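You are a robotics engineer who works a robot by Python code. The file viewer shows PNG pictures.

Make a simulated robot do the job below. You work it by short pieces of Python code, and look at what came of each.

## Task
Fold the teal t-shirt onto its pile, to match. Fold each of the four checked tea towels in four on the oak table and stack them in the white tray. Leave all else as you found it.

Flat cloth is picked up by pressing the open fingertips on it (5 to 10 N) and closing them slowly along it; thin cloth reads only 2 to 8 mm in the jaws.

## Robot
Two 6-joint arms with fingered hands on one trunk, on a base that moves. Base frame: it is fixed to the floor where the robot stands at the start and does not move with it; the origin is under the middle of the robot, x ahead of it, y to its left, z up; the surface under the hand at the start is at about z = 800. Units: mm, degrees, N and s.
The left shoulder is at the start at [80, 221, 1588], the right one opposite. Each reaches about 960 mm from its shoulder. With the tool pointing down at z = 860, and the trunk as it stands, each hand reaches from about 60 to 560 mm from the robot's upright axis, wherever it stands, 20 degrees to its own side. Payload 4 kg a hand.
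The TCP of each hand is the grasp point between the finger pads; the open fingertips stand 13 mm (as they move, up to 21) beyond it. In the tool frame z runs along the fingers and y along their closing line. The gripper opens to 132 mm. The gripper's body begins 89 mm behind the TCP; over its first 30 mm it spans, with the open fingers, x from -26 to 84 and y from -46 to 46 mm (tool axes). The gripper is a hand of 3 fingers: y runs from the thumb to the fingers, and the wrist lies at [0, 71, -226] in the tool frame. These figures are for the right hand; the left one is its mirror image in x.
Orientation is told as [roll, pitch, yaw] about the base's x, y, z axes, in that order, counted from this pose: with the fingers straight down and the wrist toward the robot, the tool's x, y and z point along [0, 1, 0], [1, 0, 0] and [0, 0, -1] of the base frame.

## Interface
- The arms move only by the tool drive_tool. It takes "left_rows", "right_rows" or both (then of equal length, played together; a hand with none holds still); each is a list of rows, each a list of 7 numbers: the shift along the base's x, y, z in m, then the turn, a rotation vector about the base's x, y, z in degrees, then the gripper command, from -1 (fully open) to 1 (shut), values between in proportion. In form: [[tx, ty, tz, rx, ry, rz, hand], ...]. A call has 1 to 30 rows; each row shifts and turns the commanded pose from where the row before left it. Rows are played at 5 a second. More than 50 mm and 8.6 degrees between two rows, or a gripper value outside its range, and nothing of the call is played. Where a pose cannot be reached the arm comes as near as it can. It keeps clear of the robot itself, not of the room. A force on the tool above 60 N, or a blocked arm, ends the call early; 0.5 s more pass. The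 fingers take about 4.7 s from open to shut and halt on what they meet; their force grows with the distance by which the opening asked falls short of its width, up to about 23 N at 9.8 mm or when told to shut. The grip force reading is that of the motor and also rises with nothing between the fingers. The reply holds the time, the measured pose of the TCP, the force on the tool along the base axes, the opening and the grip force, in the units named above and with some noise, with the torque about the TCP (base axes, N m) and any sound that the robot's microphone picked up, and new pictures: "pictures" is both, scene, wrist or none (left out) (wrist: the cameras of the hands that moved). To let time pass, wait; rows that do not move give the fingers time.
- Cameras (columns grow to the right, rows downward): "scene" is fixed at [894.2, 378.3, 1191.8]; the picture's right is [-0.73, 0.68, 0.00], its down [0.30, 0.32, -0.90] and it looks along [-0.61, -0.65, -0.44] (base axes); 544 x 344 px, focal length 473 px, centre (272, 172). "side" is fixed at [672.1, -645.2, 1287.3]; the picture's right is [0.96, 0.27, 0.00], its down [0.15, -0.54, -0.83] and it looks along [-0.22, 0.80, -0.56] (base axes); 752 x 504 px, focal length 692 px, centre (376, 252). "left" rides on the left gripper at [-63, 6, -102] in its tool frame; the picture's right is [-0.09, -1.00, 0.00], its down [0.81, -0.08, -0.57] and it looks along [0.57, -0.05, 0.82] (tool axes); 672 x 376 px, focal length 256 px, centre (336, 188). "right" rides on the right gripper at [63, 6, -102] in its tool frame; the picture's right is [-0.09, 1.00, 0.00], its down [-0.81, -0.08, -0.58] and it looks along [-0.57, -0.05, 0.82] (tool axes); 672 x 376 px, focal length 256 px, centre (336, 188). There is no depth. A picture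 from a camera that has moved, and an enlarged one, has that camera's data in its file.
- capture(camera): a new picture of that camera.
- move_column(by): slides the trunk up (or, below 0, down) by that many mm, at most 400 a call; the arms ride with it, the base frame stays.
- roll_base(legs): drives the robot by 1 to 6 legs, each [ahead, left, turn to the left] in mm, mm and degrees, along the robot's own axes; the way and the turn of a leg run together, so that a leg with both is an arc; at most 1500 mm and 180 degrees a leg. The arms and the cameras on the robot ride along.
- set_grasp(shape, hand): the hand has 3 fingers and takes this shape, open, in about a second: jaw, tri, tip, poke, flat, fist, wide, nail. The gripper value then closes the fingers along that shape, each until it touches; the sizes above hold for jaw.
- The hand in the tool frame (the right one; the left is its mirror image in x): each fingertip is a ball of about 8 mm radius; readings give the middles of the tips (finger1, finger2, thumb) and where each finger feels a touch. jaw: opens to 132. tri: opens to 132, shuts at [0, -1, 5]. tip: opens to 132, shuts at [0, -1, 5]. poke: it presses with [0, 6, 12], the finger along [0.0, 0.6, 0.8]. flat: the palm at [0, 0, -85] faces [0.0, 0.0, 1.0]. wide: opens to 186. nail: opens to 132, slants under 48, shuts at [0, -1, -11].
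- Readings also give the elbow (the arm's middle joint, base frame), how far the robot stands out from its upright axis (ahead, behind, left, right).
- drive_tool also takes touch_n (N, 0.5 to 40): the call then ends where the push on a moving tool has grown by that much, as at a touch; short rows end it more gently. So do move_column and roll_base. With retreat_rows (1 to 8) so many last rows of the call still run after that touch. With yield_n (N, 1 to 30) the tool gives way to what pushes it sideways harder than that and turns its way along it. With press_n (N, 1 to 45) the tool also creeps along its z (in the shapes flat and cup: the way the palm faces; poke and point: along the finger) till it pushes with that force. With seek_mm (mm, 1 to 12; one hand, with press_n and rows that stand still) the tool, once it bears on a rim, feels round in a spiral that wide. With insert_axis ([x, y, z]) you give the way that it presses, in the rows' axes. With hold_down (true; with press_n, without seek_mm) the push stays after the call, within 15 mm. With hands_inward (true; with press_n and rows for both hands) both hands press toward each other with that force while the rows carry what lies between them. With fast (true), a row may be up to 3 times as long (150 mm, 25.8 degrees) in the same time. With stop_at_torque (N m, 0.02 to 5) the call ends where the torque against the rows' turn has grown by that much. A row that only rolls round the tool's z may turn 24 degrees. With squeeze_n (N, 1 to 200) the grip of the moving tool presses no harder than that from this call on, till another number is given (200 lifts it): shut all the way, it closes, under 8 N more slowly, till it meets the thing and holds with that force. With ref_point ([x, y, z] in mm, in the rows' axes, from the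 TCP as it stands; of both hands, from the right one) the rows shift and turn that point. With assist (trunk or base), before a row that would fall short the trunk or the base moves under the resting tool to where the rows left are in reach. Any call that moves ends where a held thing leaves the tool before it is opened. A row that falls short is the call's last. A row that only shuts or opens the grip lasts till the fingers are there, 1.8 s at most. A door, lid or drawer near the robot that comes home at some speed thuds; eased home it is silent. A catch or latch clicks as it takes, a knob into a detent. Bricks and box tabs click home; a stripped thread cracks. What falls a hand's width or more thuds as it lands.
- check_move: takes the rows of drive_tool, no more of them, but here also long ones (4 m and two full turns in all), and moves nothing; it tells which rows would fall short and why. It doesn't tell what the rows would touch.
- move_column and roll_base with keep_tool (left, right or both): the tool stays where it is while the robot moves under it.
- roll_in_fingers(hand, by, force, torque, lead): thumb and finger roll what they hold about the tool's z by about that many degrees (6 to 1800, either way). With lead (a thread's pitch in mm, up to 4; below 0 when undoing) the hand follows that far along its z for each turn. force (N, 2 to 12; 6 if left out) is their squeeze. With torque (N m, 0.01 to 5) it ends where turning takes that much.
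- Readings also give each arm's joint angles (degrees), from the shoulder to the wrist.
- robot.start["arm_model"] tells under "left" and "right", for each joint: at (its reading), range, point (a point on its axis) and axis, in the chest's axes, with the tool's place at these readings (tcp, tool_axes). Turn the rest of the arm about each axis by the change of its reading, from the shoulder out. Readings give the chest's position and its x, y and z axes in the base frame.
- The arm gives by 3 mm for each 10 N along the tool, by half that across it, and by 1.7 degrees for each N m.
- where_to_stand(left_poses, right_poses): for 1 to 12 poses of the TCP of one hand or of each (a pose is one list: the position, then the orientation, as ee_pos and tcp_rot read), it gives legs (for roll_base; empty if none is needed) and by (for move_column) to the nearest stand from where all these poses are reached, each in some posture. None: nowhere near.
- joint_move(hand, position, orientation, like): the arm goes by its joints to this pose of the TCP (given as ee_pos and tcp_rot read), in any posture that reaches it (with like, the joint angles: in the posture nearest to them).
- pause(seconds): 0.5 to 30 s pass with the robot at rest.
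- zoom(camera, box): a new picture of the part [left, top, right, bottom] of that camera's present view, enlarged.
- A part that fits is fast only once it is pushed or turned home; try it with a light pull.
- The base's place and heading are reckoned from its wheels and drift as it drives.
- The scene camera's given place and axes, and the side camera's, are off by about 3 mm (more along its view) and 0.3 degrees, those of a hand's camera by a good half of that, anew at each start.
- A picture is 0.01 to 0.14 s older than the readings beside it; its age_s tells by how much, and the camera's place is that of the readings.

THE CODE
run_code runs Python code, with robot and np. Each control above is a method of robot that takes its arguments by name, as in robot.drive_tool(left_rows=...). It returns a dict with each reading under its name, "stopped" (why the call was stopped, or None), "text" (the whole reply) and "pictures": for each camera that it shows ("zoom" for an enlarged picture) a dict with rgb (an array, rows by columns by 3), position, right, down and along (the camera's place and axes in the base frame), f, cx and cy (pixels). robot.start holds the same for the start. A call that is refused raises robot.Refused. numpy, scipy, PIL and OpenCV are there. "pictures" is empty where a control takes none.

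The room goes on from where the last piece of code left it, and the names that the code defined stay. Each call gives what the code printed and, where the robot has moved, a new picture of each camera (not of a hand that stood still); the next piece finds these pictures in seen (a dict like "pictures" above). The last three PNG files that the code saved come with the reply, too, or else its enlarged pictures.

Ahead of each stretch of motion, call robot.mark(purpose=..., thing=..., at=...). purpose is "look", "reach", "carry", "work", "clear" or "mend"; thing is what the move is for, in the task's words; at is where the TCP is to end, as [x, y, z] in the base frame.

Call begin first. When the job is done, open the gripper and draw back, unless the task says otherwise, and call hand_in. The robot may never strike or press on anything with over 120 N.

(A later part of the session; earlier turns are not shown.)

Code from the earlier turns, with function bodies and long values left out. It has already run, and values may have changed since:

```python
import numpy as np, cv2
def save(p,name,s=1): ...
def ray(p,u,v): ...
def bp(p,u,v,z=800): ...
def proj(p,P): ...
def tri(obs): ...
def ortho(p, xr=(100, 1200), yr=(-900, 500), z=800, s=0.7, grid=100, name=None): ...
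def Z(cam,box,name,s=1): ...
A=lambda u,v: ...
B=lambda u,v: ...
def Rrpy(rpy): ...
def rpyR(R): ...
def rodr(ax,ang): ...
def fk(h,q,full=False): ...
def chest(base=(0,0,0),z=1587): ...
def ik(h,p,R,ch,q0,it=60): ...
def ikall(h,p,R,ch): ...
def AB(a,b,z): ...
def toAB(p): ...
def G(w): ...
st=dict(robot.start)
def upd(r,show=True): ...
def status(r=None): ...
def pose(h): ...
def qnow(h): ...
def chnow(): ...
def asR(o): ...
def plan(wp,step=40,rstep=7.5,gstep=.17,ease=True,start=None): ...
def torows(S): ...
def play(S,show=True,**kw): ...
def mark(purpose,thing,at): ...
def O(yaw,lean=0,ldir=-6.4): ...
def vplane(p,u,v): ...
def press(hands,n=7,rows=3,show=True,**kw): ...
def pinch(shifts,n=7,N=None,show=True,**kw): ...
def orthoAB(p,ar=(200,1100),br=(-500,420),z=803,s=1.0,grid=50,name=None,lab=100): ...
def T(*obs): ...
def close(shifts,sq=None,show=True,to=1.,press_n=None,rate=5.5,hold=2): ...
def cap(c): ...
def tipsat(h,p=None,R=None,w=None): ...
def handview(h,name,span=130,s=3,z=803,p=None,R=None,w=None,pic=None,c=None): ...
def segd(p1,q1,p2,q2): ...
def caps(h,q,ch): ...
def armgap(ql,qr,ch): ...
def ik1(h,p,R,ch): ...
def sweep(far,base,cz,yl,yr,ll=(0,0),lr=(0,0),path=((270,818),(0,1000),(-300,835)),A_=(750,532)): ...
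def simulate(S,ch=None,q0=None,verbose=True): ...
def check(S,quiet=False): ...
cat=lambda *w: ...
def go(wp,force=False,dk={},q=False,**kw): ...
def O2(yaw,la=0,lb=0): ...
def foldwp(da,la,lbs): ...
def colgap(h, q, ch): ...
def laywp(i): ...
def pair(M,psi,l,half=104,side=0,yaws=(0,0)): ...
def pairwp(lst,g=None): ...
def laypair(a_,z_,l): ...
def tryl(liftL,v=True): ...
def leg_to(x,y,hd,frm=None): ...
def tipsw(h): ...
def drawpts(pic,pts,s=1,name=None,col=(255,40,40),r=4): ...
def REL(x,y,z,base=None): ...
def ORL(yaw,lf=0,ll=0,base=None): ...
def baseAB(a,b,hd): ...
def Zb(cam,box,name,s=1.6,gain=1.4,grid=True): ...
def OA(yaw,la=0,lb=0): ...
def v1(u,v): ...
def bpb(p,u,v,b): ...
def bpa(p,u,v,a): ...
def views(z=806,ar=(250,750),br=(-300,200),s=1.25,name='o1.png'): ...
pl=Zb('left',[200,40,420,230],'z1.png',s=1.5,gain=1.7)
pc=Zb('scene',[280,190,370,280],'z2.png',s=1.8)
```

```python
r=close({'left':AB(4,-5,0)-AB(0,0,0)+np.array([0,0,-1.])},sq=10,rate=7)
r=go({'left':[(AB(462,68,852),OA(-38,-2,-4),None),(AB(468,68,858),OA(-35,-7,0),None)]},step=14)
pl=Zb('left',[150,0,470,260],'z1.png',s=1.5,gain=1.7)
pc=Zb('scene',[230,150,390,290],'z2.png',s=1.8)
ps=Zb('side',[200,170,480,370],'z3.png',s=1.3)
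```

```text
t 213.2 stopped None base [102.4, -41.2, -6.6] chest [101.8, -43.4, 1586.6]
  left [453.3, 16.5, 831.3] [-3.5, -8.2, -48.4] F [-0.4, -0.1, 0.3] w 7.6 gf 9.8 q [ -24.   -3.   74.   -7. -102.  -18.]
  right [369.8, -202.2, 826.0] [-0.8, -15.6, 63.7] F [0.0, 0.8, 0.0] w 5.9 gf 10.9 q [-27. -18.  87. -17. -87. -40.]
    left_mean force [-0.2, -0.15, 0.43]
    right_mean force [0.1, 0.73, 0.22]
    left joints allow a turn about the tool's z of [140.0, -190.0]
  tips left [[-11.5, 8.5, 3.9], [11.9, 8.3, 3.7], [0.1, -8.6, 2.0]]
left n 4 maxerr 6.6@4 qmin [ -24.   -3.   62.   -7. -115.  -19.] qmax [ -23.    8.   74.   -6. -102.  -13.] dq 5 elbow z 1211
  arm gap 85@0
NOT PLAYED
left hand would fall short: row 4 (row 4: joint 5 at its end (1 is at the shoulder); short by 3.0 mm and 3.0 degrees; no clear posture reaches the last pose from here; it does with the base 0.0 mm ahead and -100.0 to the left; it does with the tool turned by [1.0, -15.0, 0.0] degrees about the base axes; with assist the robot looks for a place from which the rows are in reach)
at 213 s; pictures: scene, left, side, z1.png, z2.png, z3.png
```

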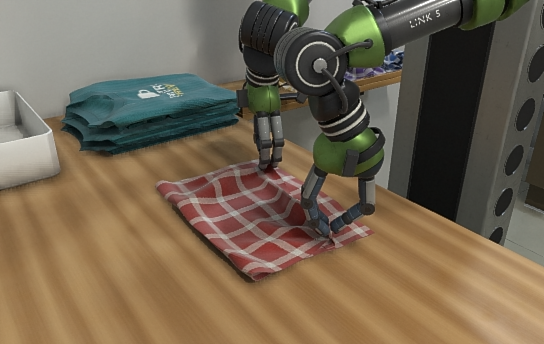

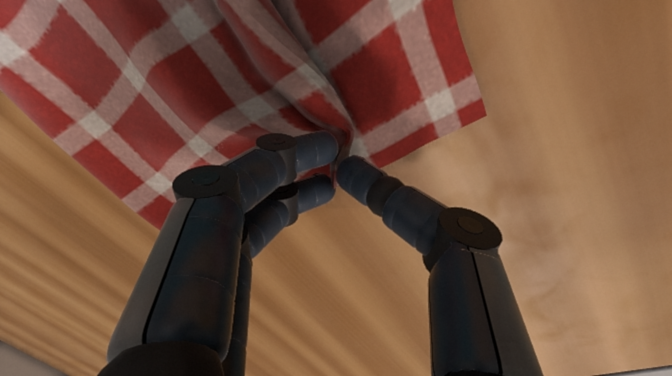

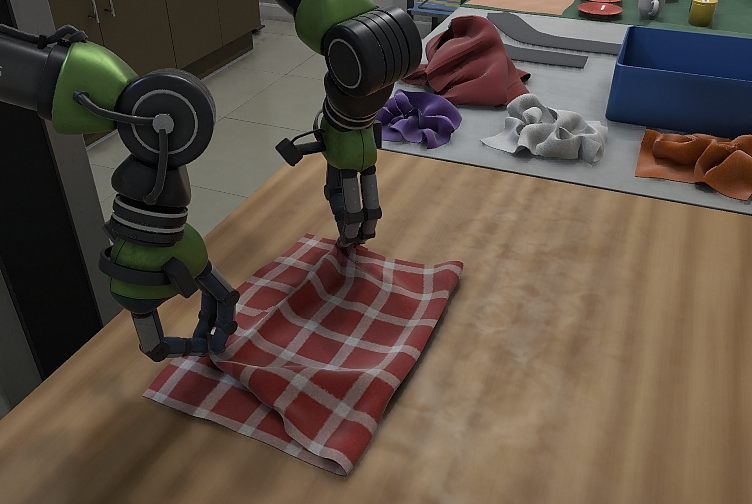

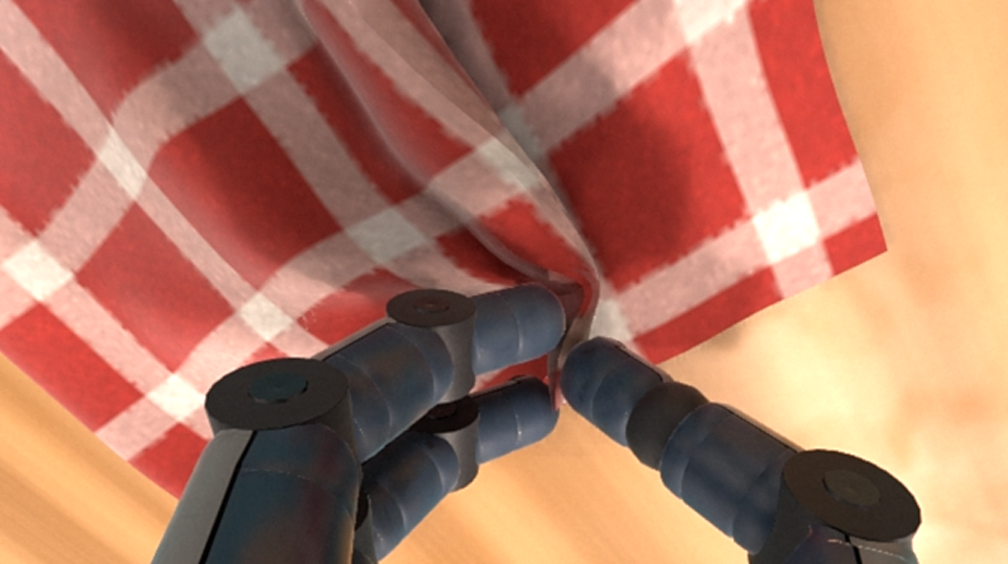

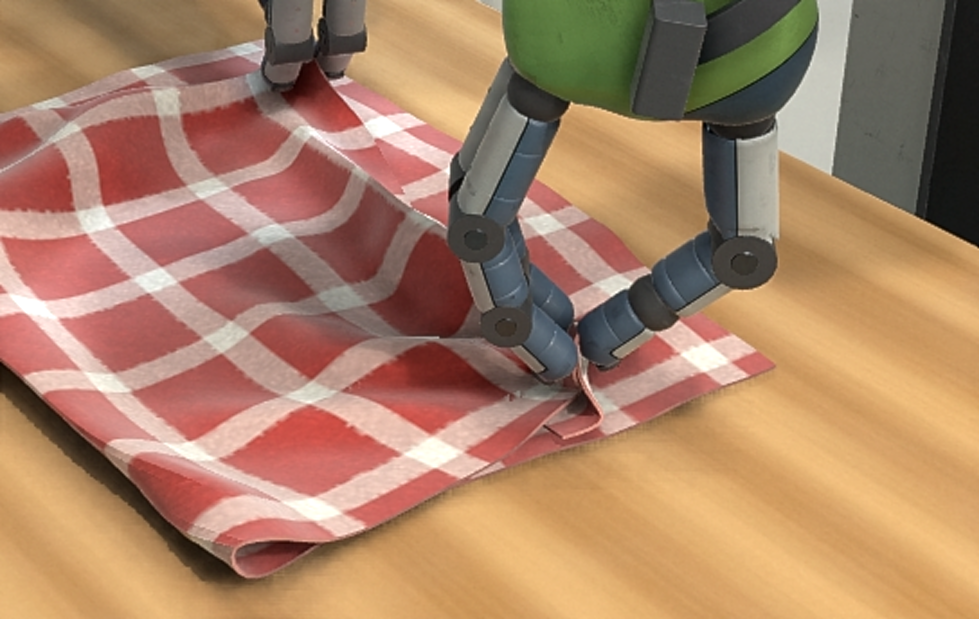

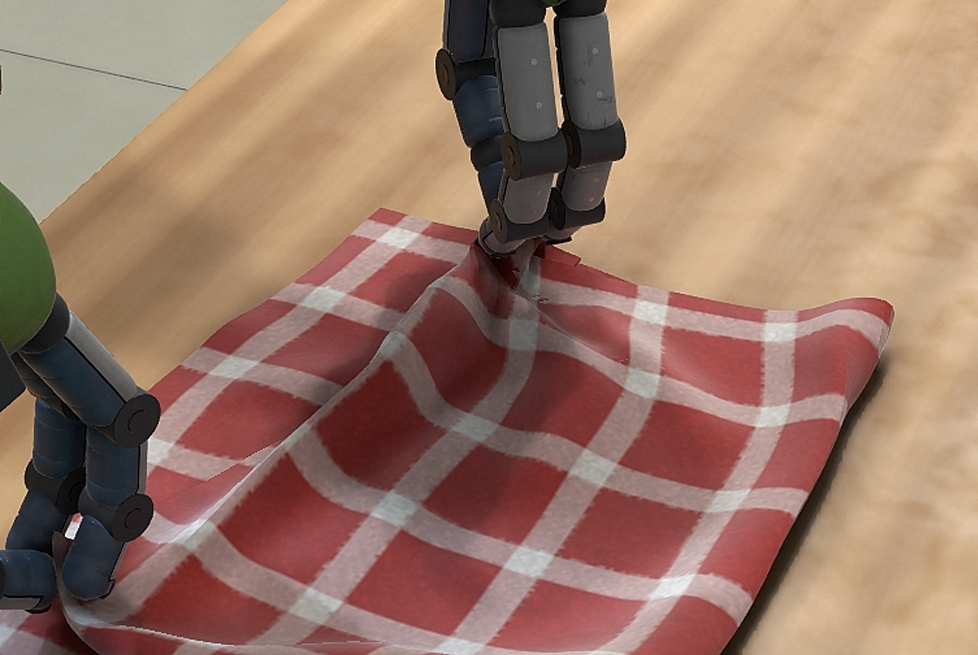

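```python
r=go({'left':[(AB(470,66,850),OA(-40,1,-6),None),(AB(484,62,858),OA(-38,0,-6),None)]},step=12)
pl=Zb('left',[150,0,470,260],'z1.png',s=1.5,gain=1.7)
pc=Zb('scene',[230,150,390,290],'z2.png',s=1.8)
ps=Zb('side',[200,170,480,370],'z3.png',s=1.3)
```

```text
left n 5 maxerr 0.1@5 qmin [ -24.   -3.   70.   -7. -110.  -19.] qmax [ -22.    4.   74.   -6. -102.  -18.] dq 2 elbow z 1211
  arm gap 85@0
t 214.7 stopped None base [102.4, -41.2, -6.6] chest [102.3, -43.6, 1586.7]
  left [488.5, 7.4, 858.6] [-4.5, -3.6, -44.1] F [-0.6, -0.1, -0.2] w 5.9 gf 10.4 q [ -22.    4.   71.   -6. -111.  -17.]
  right [369.9, -202.3, 826.0] [-0.8, -15.6, 63.7] F [0.2, 0.8, -0.1] w 5.9 gf 10.7 q [-27. -18.  87. -17. -87. -40.]
    left joints allow a turn about the tool's z of [150.0, -190.0]
at 215 s; pictures: scene, left, side, z1.png, z2.png, z3.png
```

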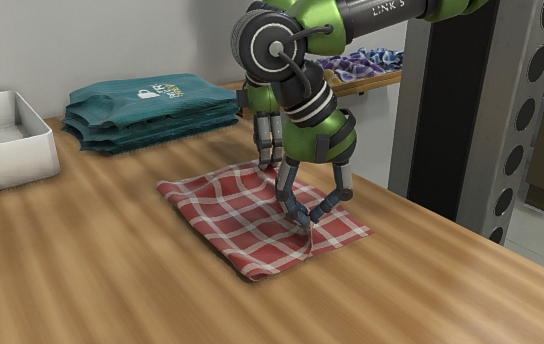

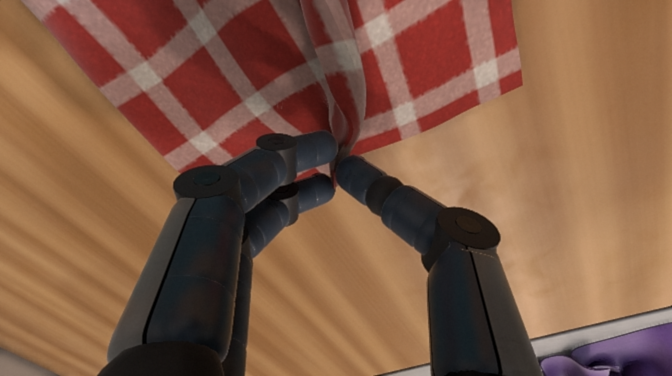

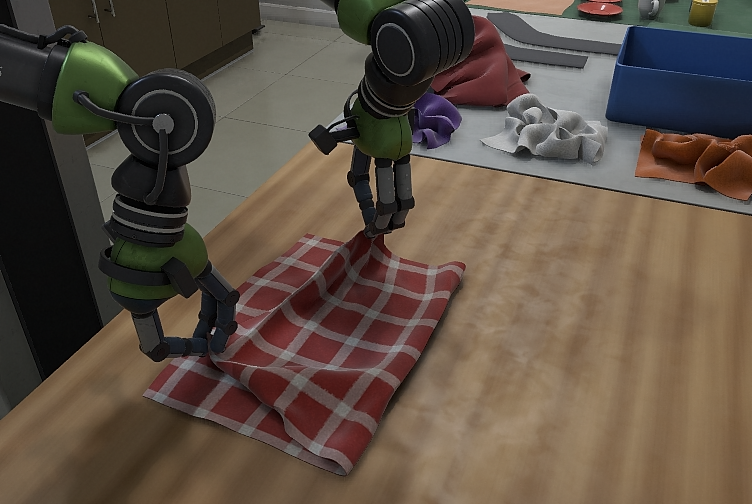

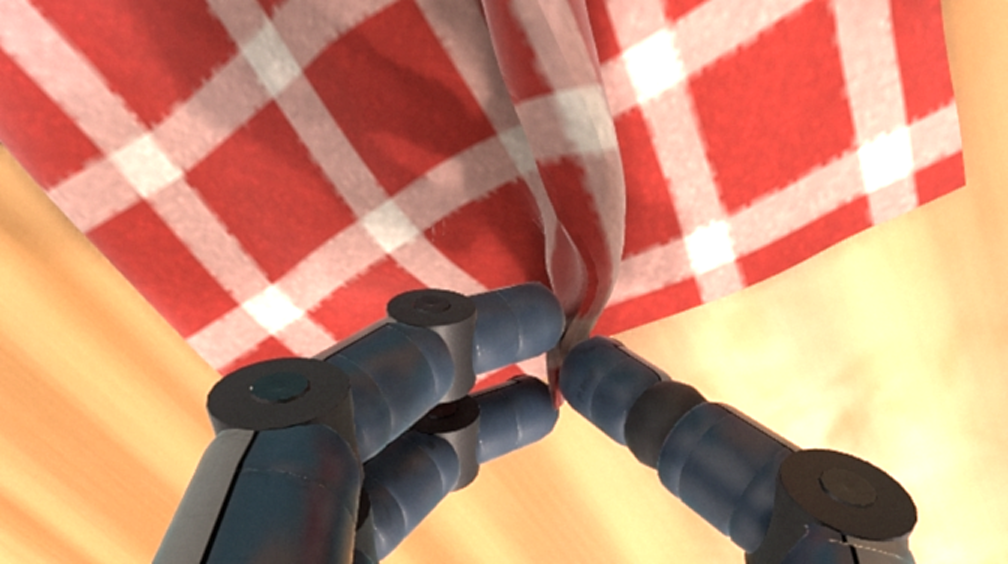

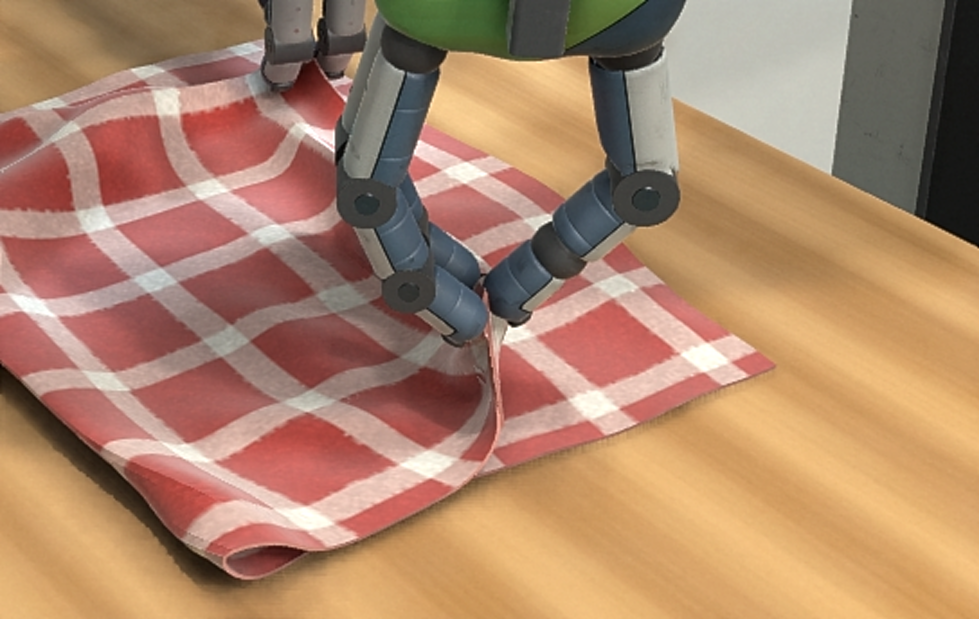

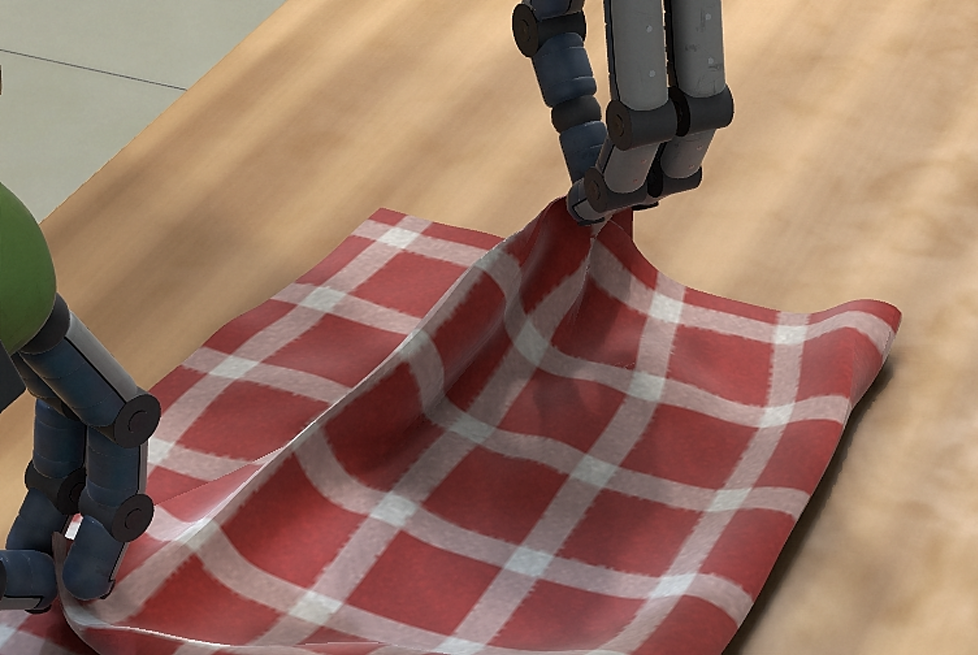

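```python
r=go({'left':[(AB(498,55,850),OA(-38,0,-6),None),(AB(520,44,830),OA(-38,0,-6),None)]},step=9)
pl=Zb('left',[150,0,470,260],'z1.png',s=1.5,gain=1.7)
pc=Zb('scene',[230,150,390,290],'z2.png',s=1.8)
ps=Zb('side',[200,170,480,370],'z3.png',s=1.3)
```

```text
left n 7 maxerr 0.1@7 qmin [ -22.    4.   52.   -6. -111.  -17.] qmax [ -22.   14.   70.   -5. -102.  -16.] dq 3 elbow z 1216
  arm gap 110@0
t 216.7 stopped None base [102.4, -41.2, -6.6] chest [102.4, -43.7, 1586.7]
  left [521.3, -13.9, 829.5] [-4.4, -3.7, -44.2] F [-0.2, -0.3, 0.5] w 5.9 gf 9.5 q [ -23.   13.   53.   -6. -103.  -16.]
  right [369.7, -202.3, 826.0] [-0.8, -15.6, 63.7] F [0.0, 0.7, 0.5] w 5.9 gf 11.2 q [-27. -18.  87. -17. -87. -40.]
    left joints allow a turn about the tool's z of [150.0, -190.0]
at 217 s; pictures: scene, left, side, z1.png, z2.png, z3.png
```

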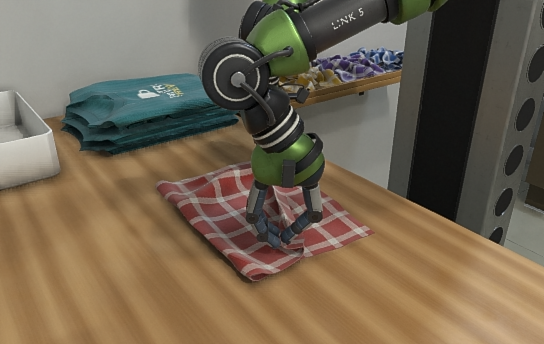

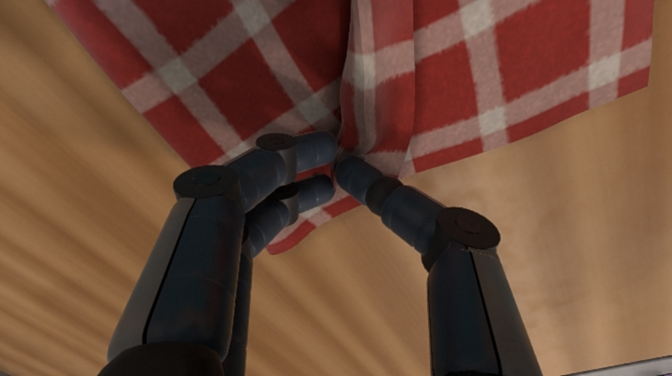

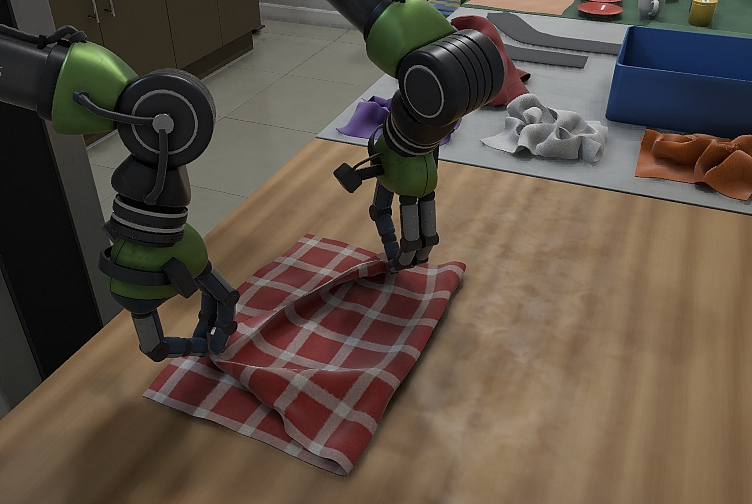

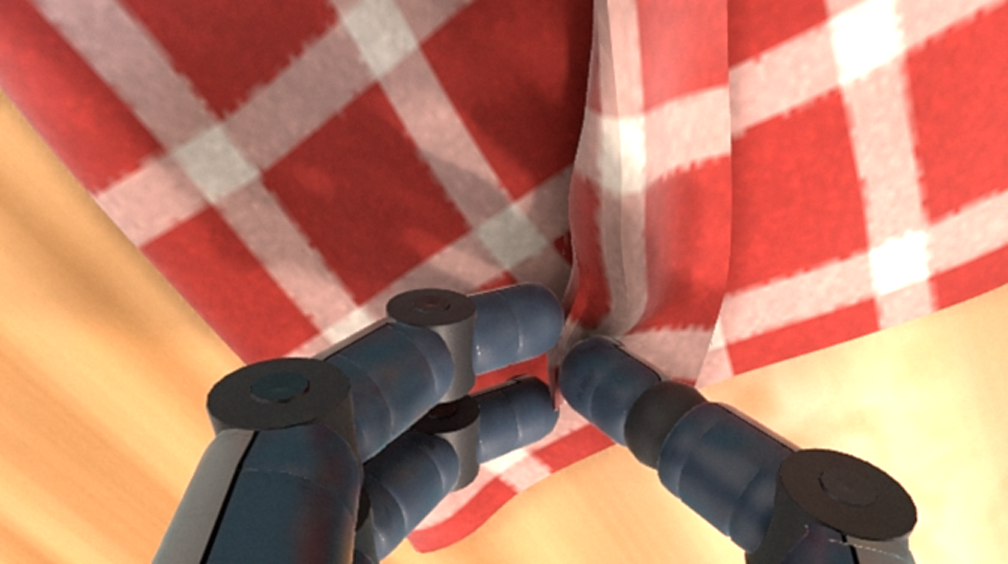

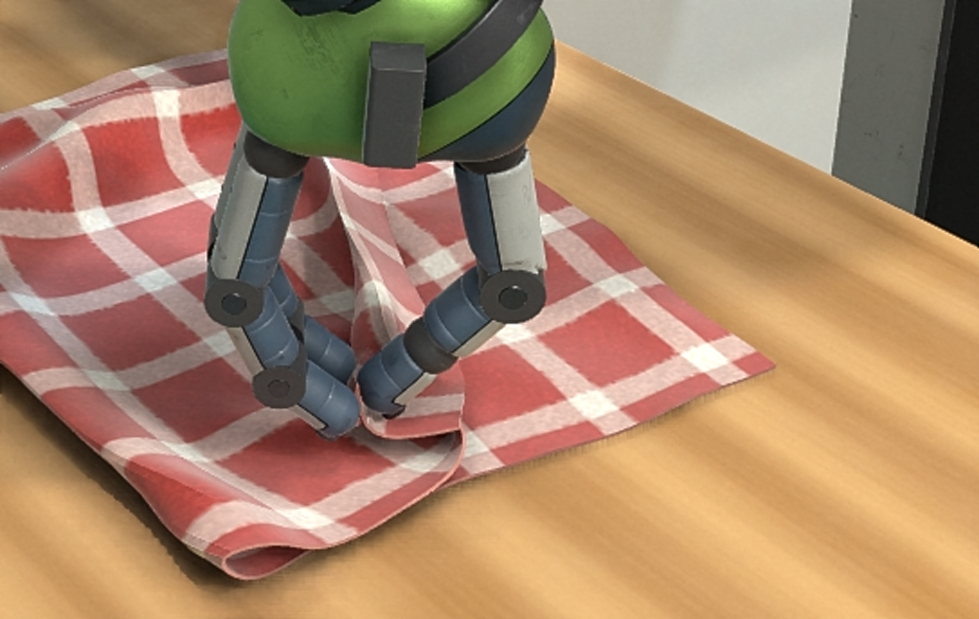

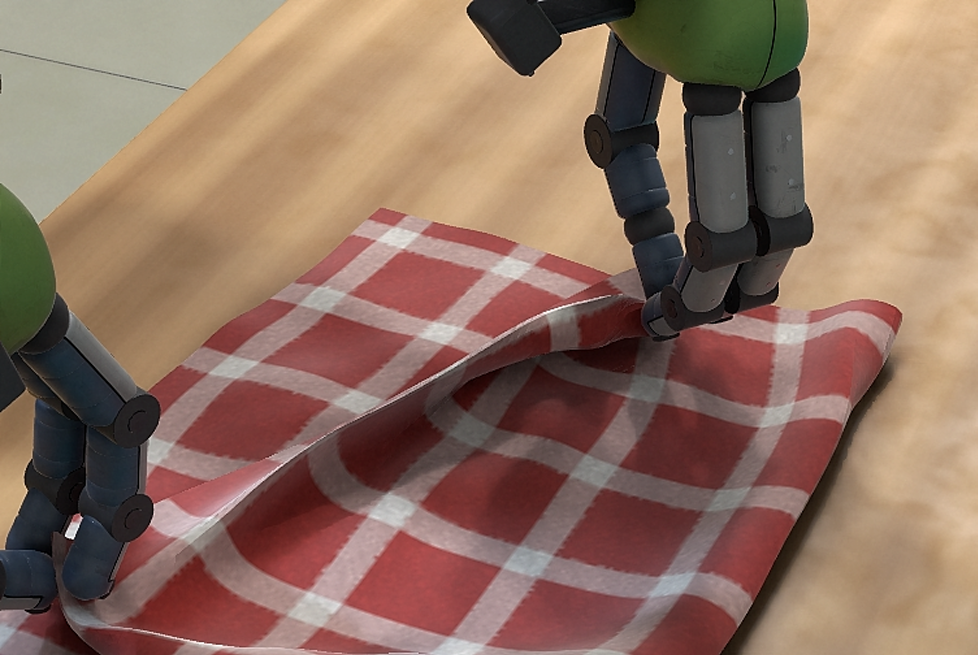

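```python
mark('work','red checked tea towel',AB(428,74,820))
r=go({'left':[(AB(500,50,824),OA(-36,-2,-4),None),(AB(462,64,821),OA(-32,-4,-3),None)]},step=10)
pl=Zb('left',[150,0,470,260],'z1.png',s=1.5,gain=1.7)
pc=Zb('scene',[230,150,390,290],'z2.png',s=1.8)
ps=Zb('side',[200,170,480,370],'z3.png',s=1.3)
```

```text
left n 8 maxerr 0.1@2 qmin [ -23.    8.   52.   -6. -107.  -16.] qmax [ -23.   14.   57.   -3. -102.  -10.] dq 1 elbow z 1221
  arm gap 106@8
t 218.7 stopped None base [102.4, -41.2, -6.6] chest [102.0, -43.6, 1586.7]
  left [465.9, 11.7, 821.6] [-5.0, 1.6, -38.7] F [0.7, -0.3, 0.9] w 5.9 gf 10.0 q [ -23.    7.   59.   -2. -108.  -11.]
  right [369.7, -202.3, 826.0] [-0.8, -15.6, 63.7] F [-0.1, 0.4, 0.2] w 5.9 gf 10.9 q [-27. -18.  87. -17. -87. -40.]
    left joints allow a turn about the tool's z of [160.0, -190.0]
at 219 s; pictures: scene, left, side, z1.png, z2.png, z3.png
```

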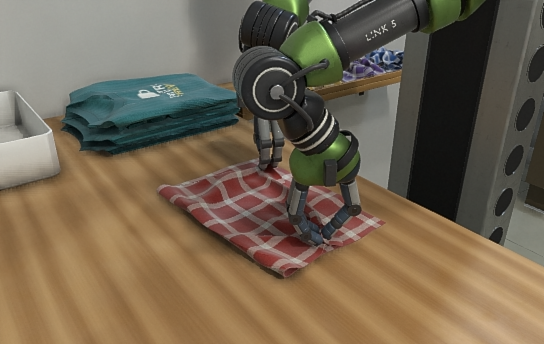

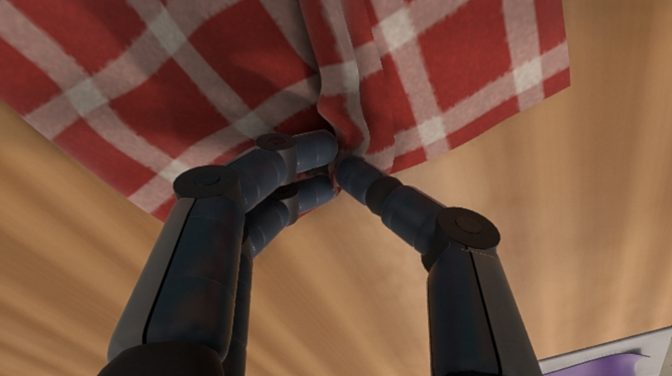

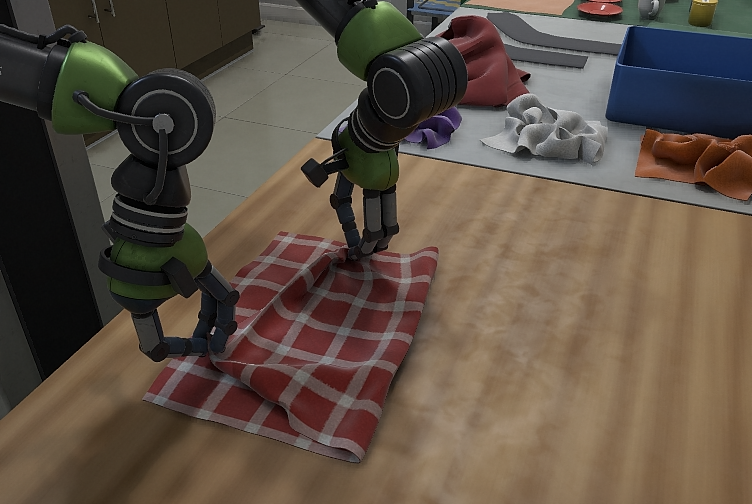

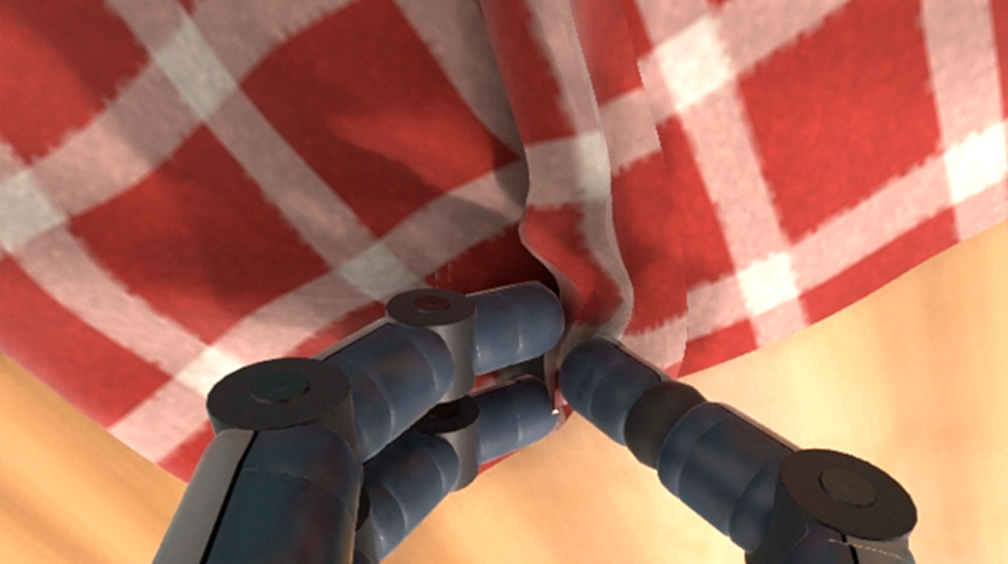

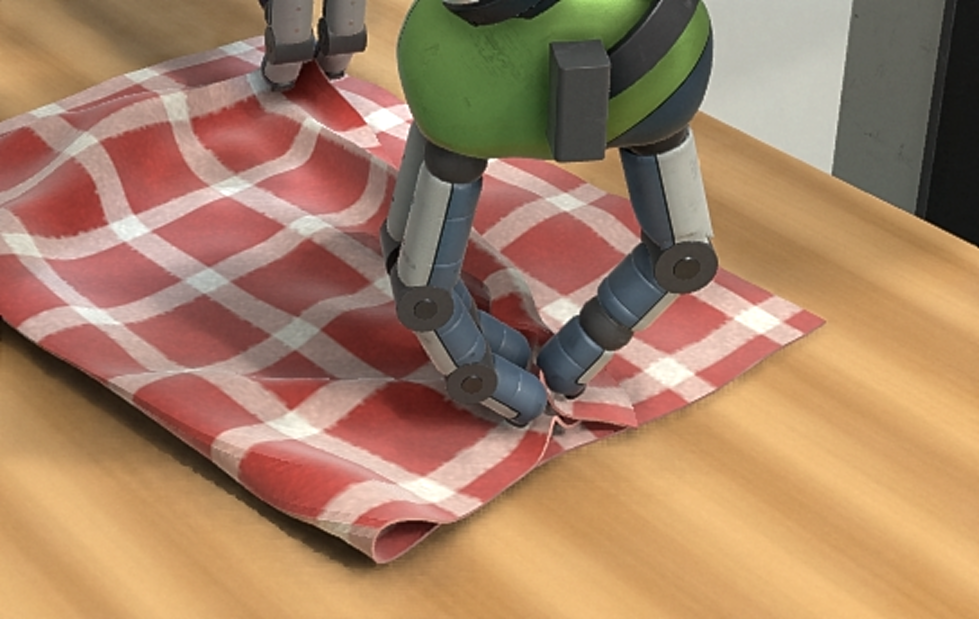

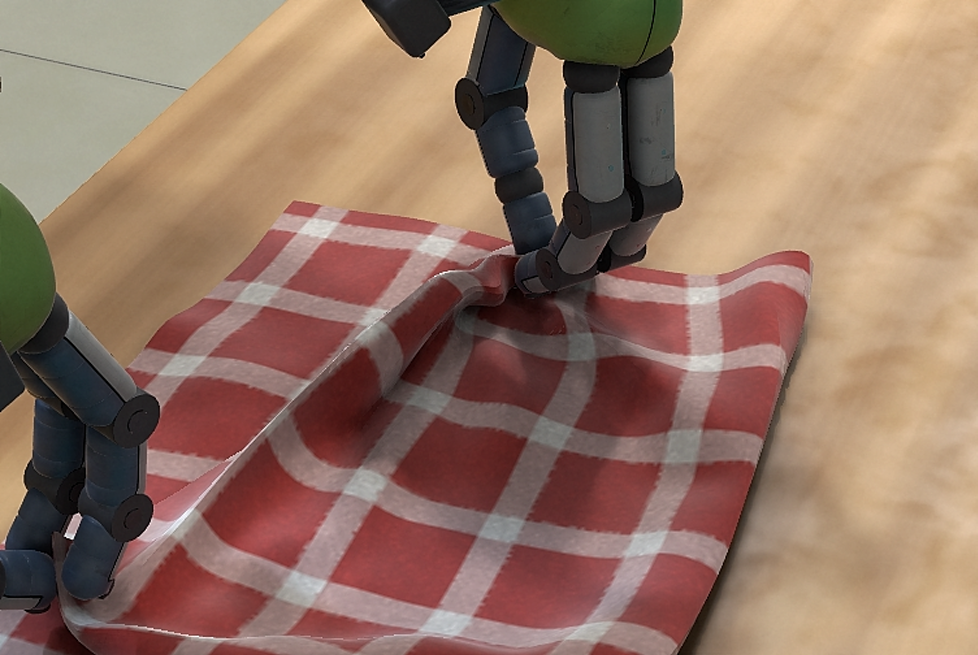

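```python
views(z=808,ar=(250,650),br=(-280,200),s=1.3,name='o1.png')
pc=Zb('scene',[280,200,370,285],'z2.png',s=2.2)
ps=Zb('side',[310,215,450,305],'z3.png',s=1.5)
```

```text
at 219 s; pictures: o1.png, z2.png, z3.png
```

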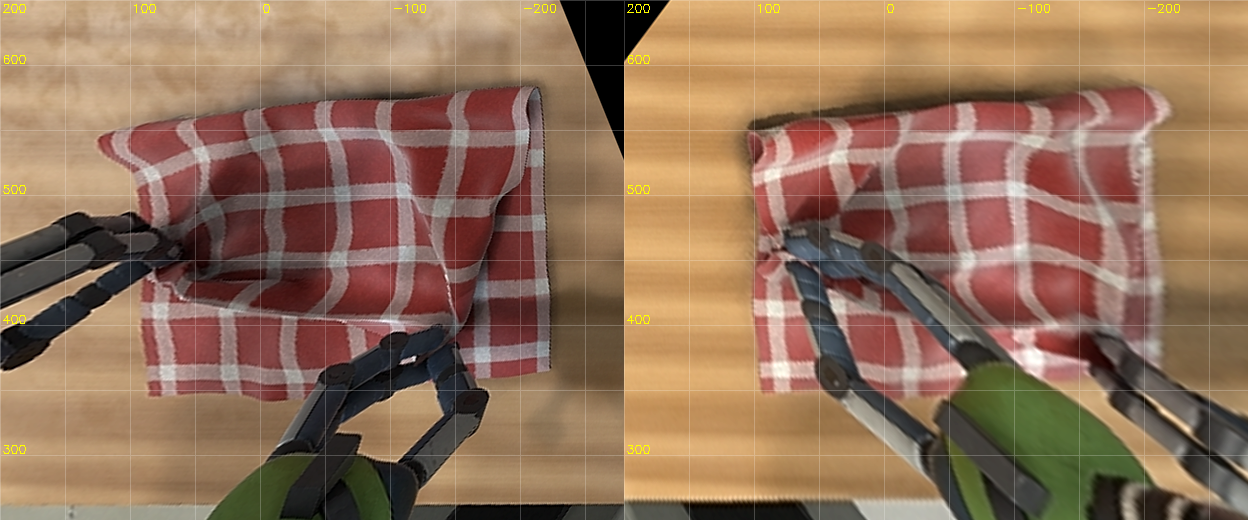

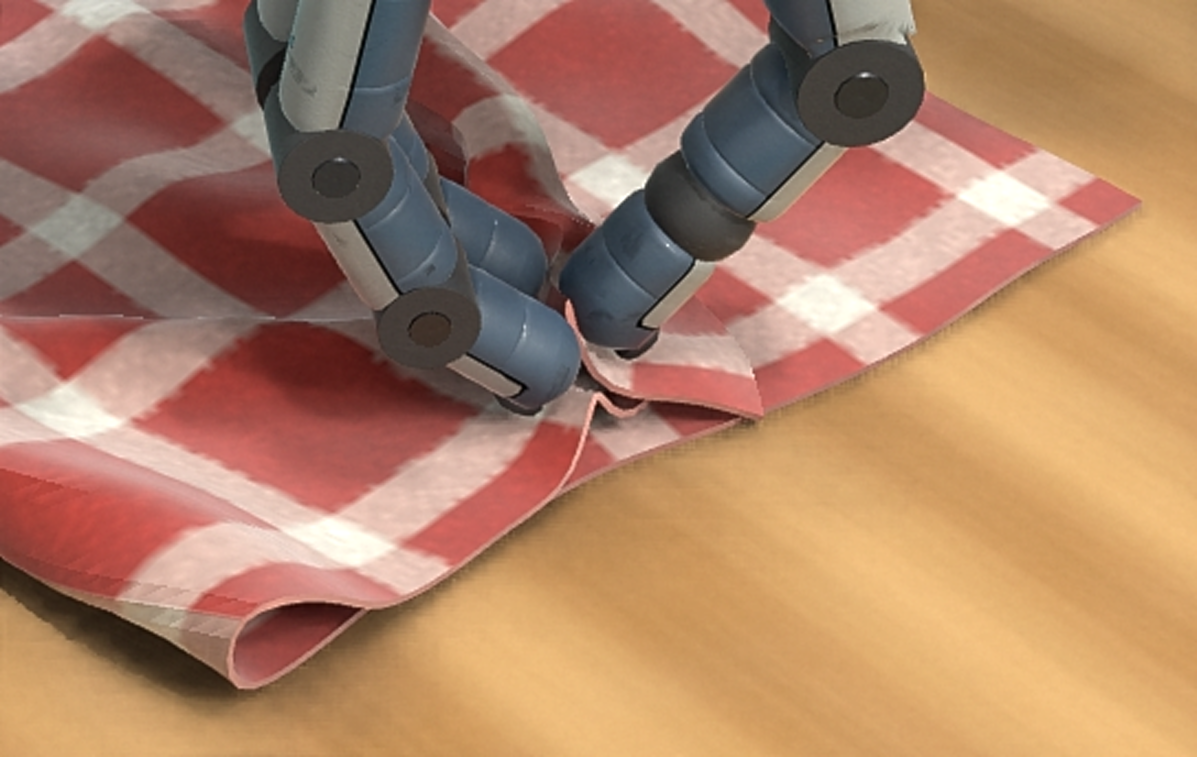

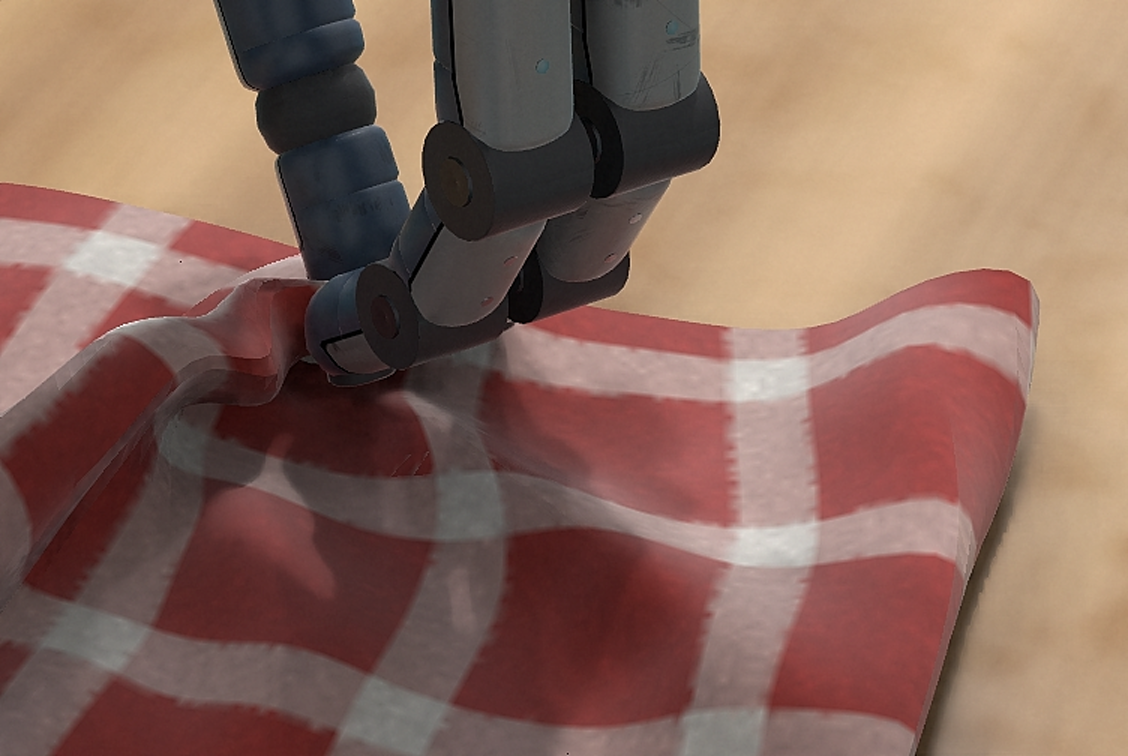

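```python
mark('work','red checked tea towel',AB(372,-197,832))
r=go({'right':[(AB(382,-171,829),OA(76,0,0),None),(AB(375,-197,833),OA(76,0,-4),G(60))]},step=10,gstep=.12,rstep=5)
views(z=808,ar=(250,650),br=(-280,200),s=1.3,name='o1.png')
ps=Zb('side',[110,300,330,450],'z3.png',s=1.5)
pr=Zb('right',[150,0,470,260],'z1.png',s=1.5,gain=1.5)
```

```text
right n 12 maxerr 0.0@11 qmin [ -35.  -17.   81.  -29. -102.  -40.] qmax [-26. -12.  87. -17. -87. -39.] dq 4 elbow z 1212
  arm gap 66@4
t 221.5 stopped None base [102.4, -41.2, -6.6] chest [102.3, -43.5, 1586.7]
  left [466.1, 11.8, 821.5] [-5.0, 1.7, -38.7] F [0.4, -0.2, 0.6] w 5.6 gf 9.7 q [ -23.    7.   59.   -2. -108.  -11.]
  right [350.9, -237.6, 833.0] [-0.7, 3.9, 69.6] F [0.3, 0.2, -0.5] w 58.7 gf 0.1 q [ -34.  -14.   82.  -29. -102.  -39.]
    right joints allow a turn about the tool's z of [220.0, -110.0]
at 222 s; pictures: scene, right, side, o1.png, z3.png, z1.png
```

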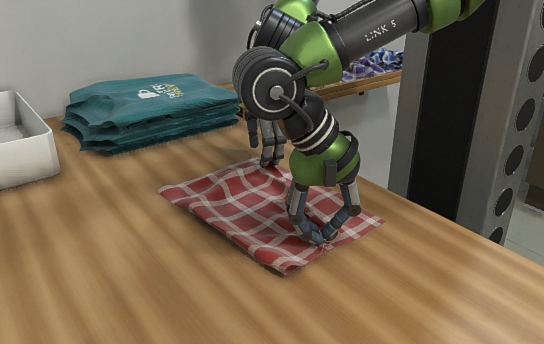

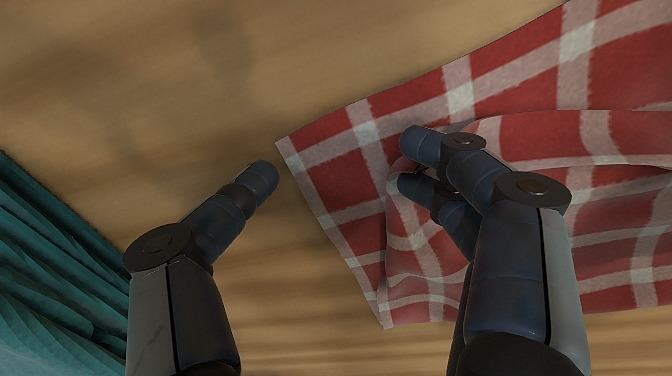

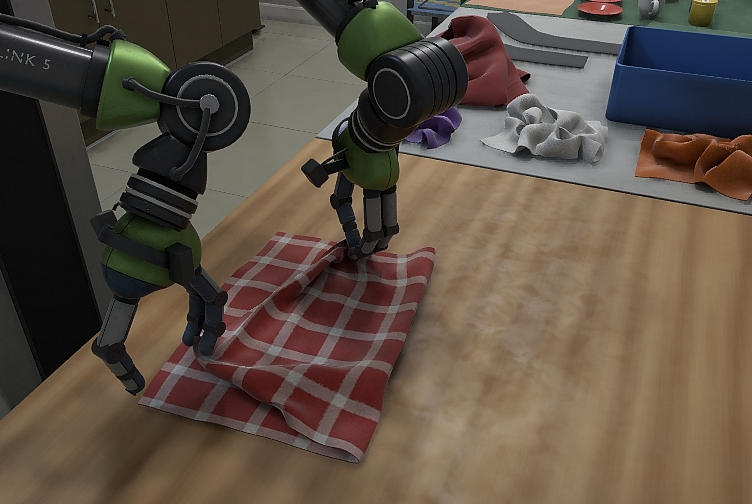

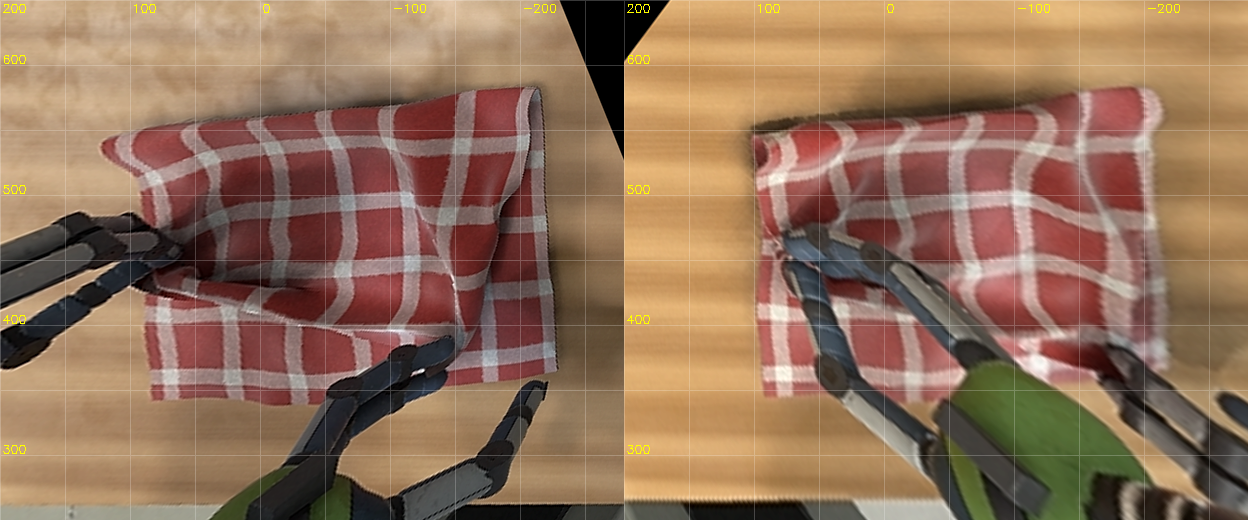

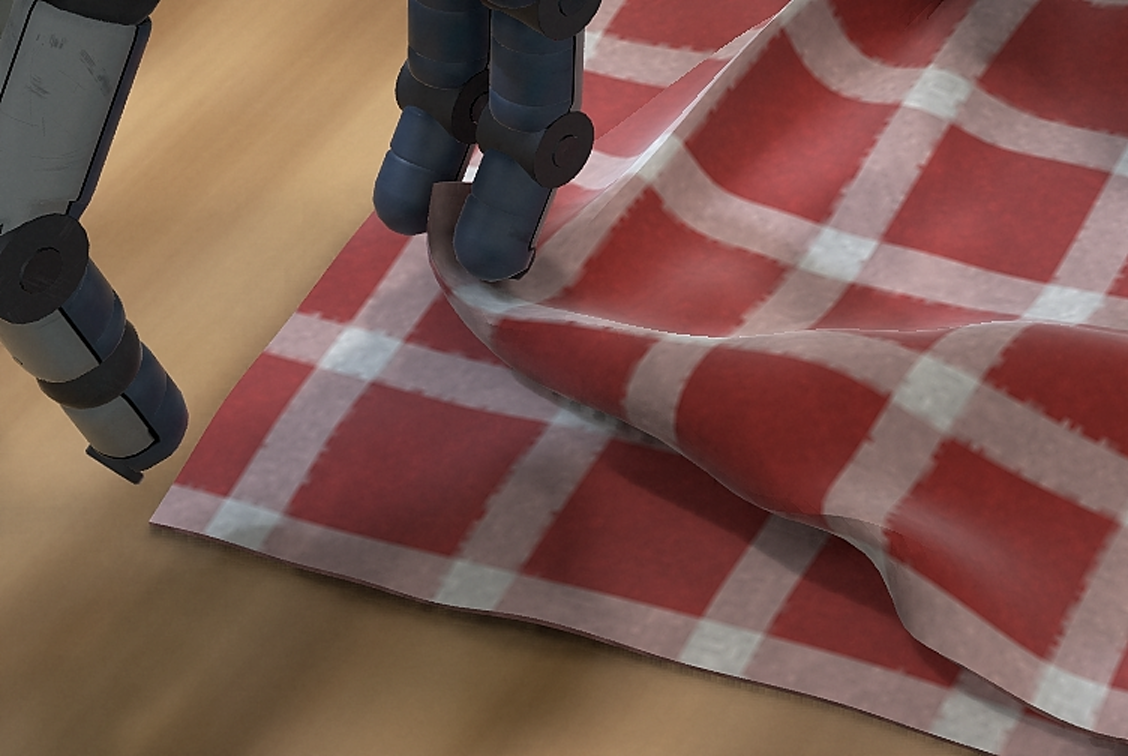

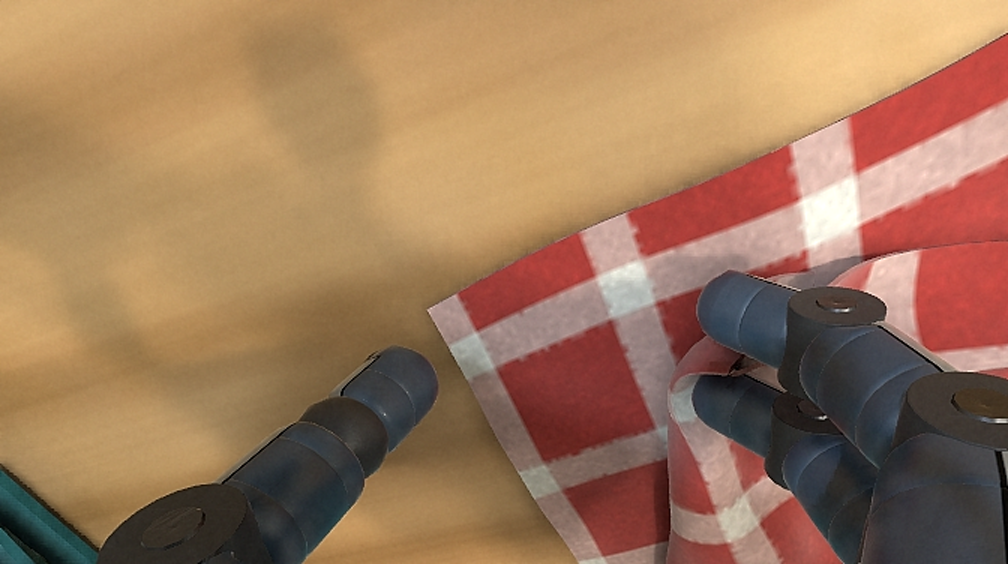

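```python
mark('clear','red checked tea towel',AB(372,-205,885))
r=go({'right':[(AB(372,-205,885),OA(76,4,2),G(60))]},step=20)
views(z=808,ar=(250,650),br=(-280,200),s=1.3,name='o1.png')
ps=Zb('side',[150,310,330,430],'z3.png',s=1.5)
pr=Zb('right',[230,40,530,260],'z1.png',s=1.7,gain=1.5)
```

```text
right n 4 maxerr 0.2@4 qmin [ -34.  -22.   82.  -29. -102.  -45.] qmax [ -30.  -14.   99.  -29. -101.  -40.] dq 6 elbow z 1214
  arm gap 78@0
t 222.8 stopped None base [102.4, -41.2, -6.6] chest [102.0, -43.7, 1586.7]
  left [466.2, 11.7, 821.5] [-5.0, 1.7, -38.7] F [0.3, -0.2, 0.5] w 5.6 gf 10.5 q [ -23.    7.   58.   -2. -108.  -11.]
  right [346.7, -245.6, 884.4] [-3.7, -2.6, 69.5] F [0.0, 0.1, -0.7] w 59.0 gf 0.1 q [ -31.  -22.  100.  -29. -102.  -44.]
    right joints allow a turn about the tool's z of [230.0, -100.0]
at 223 s; pictures: scene, right, side, o1.png, z3.png, z1.png
```

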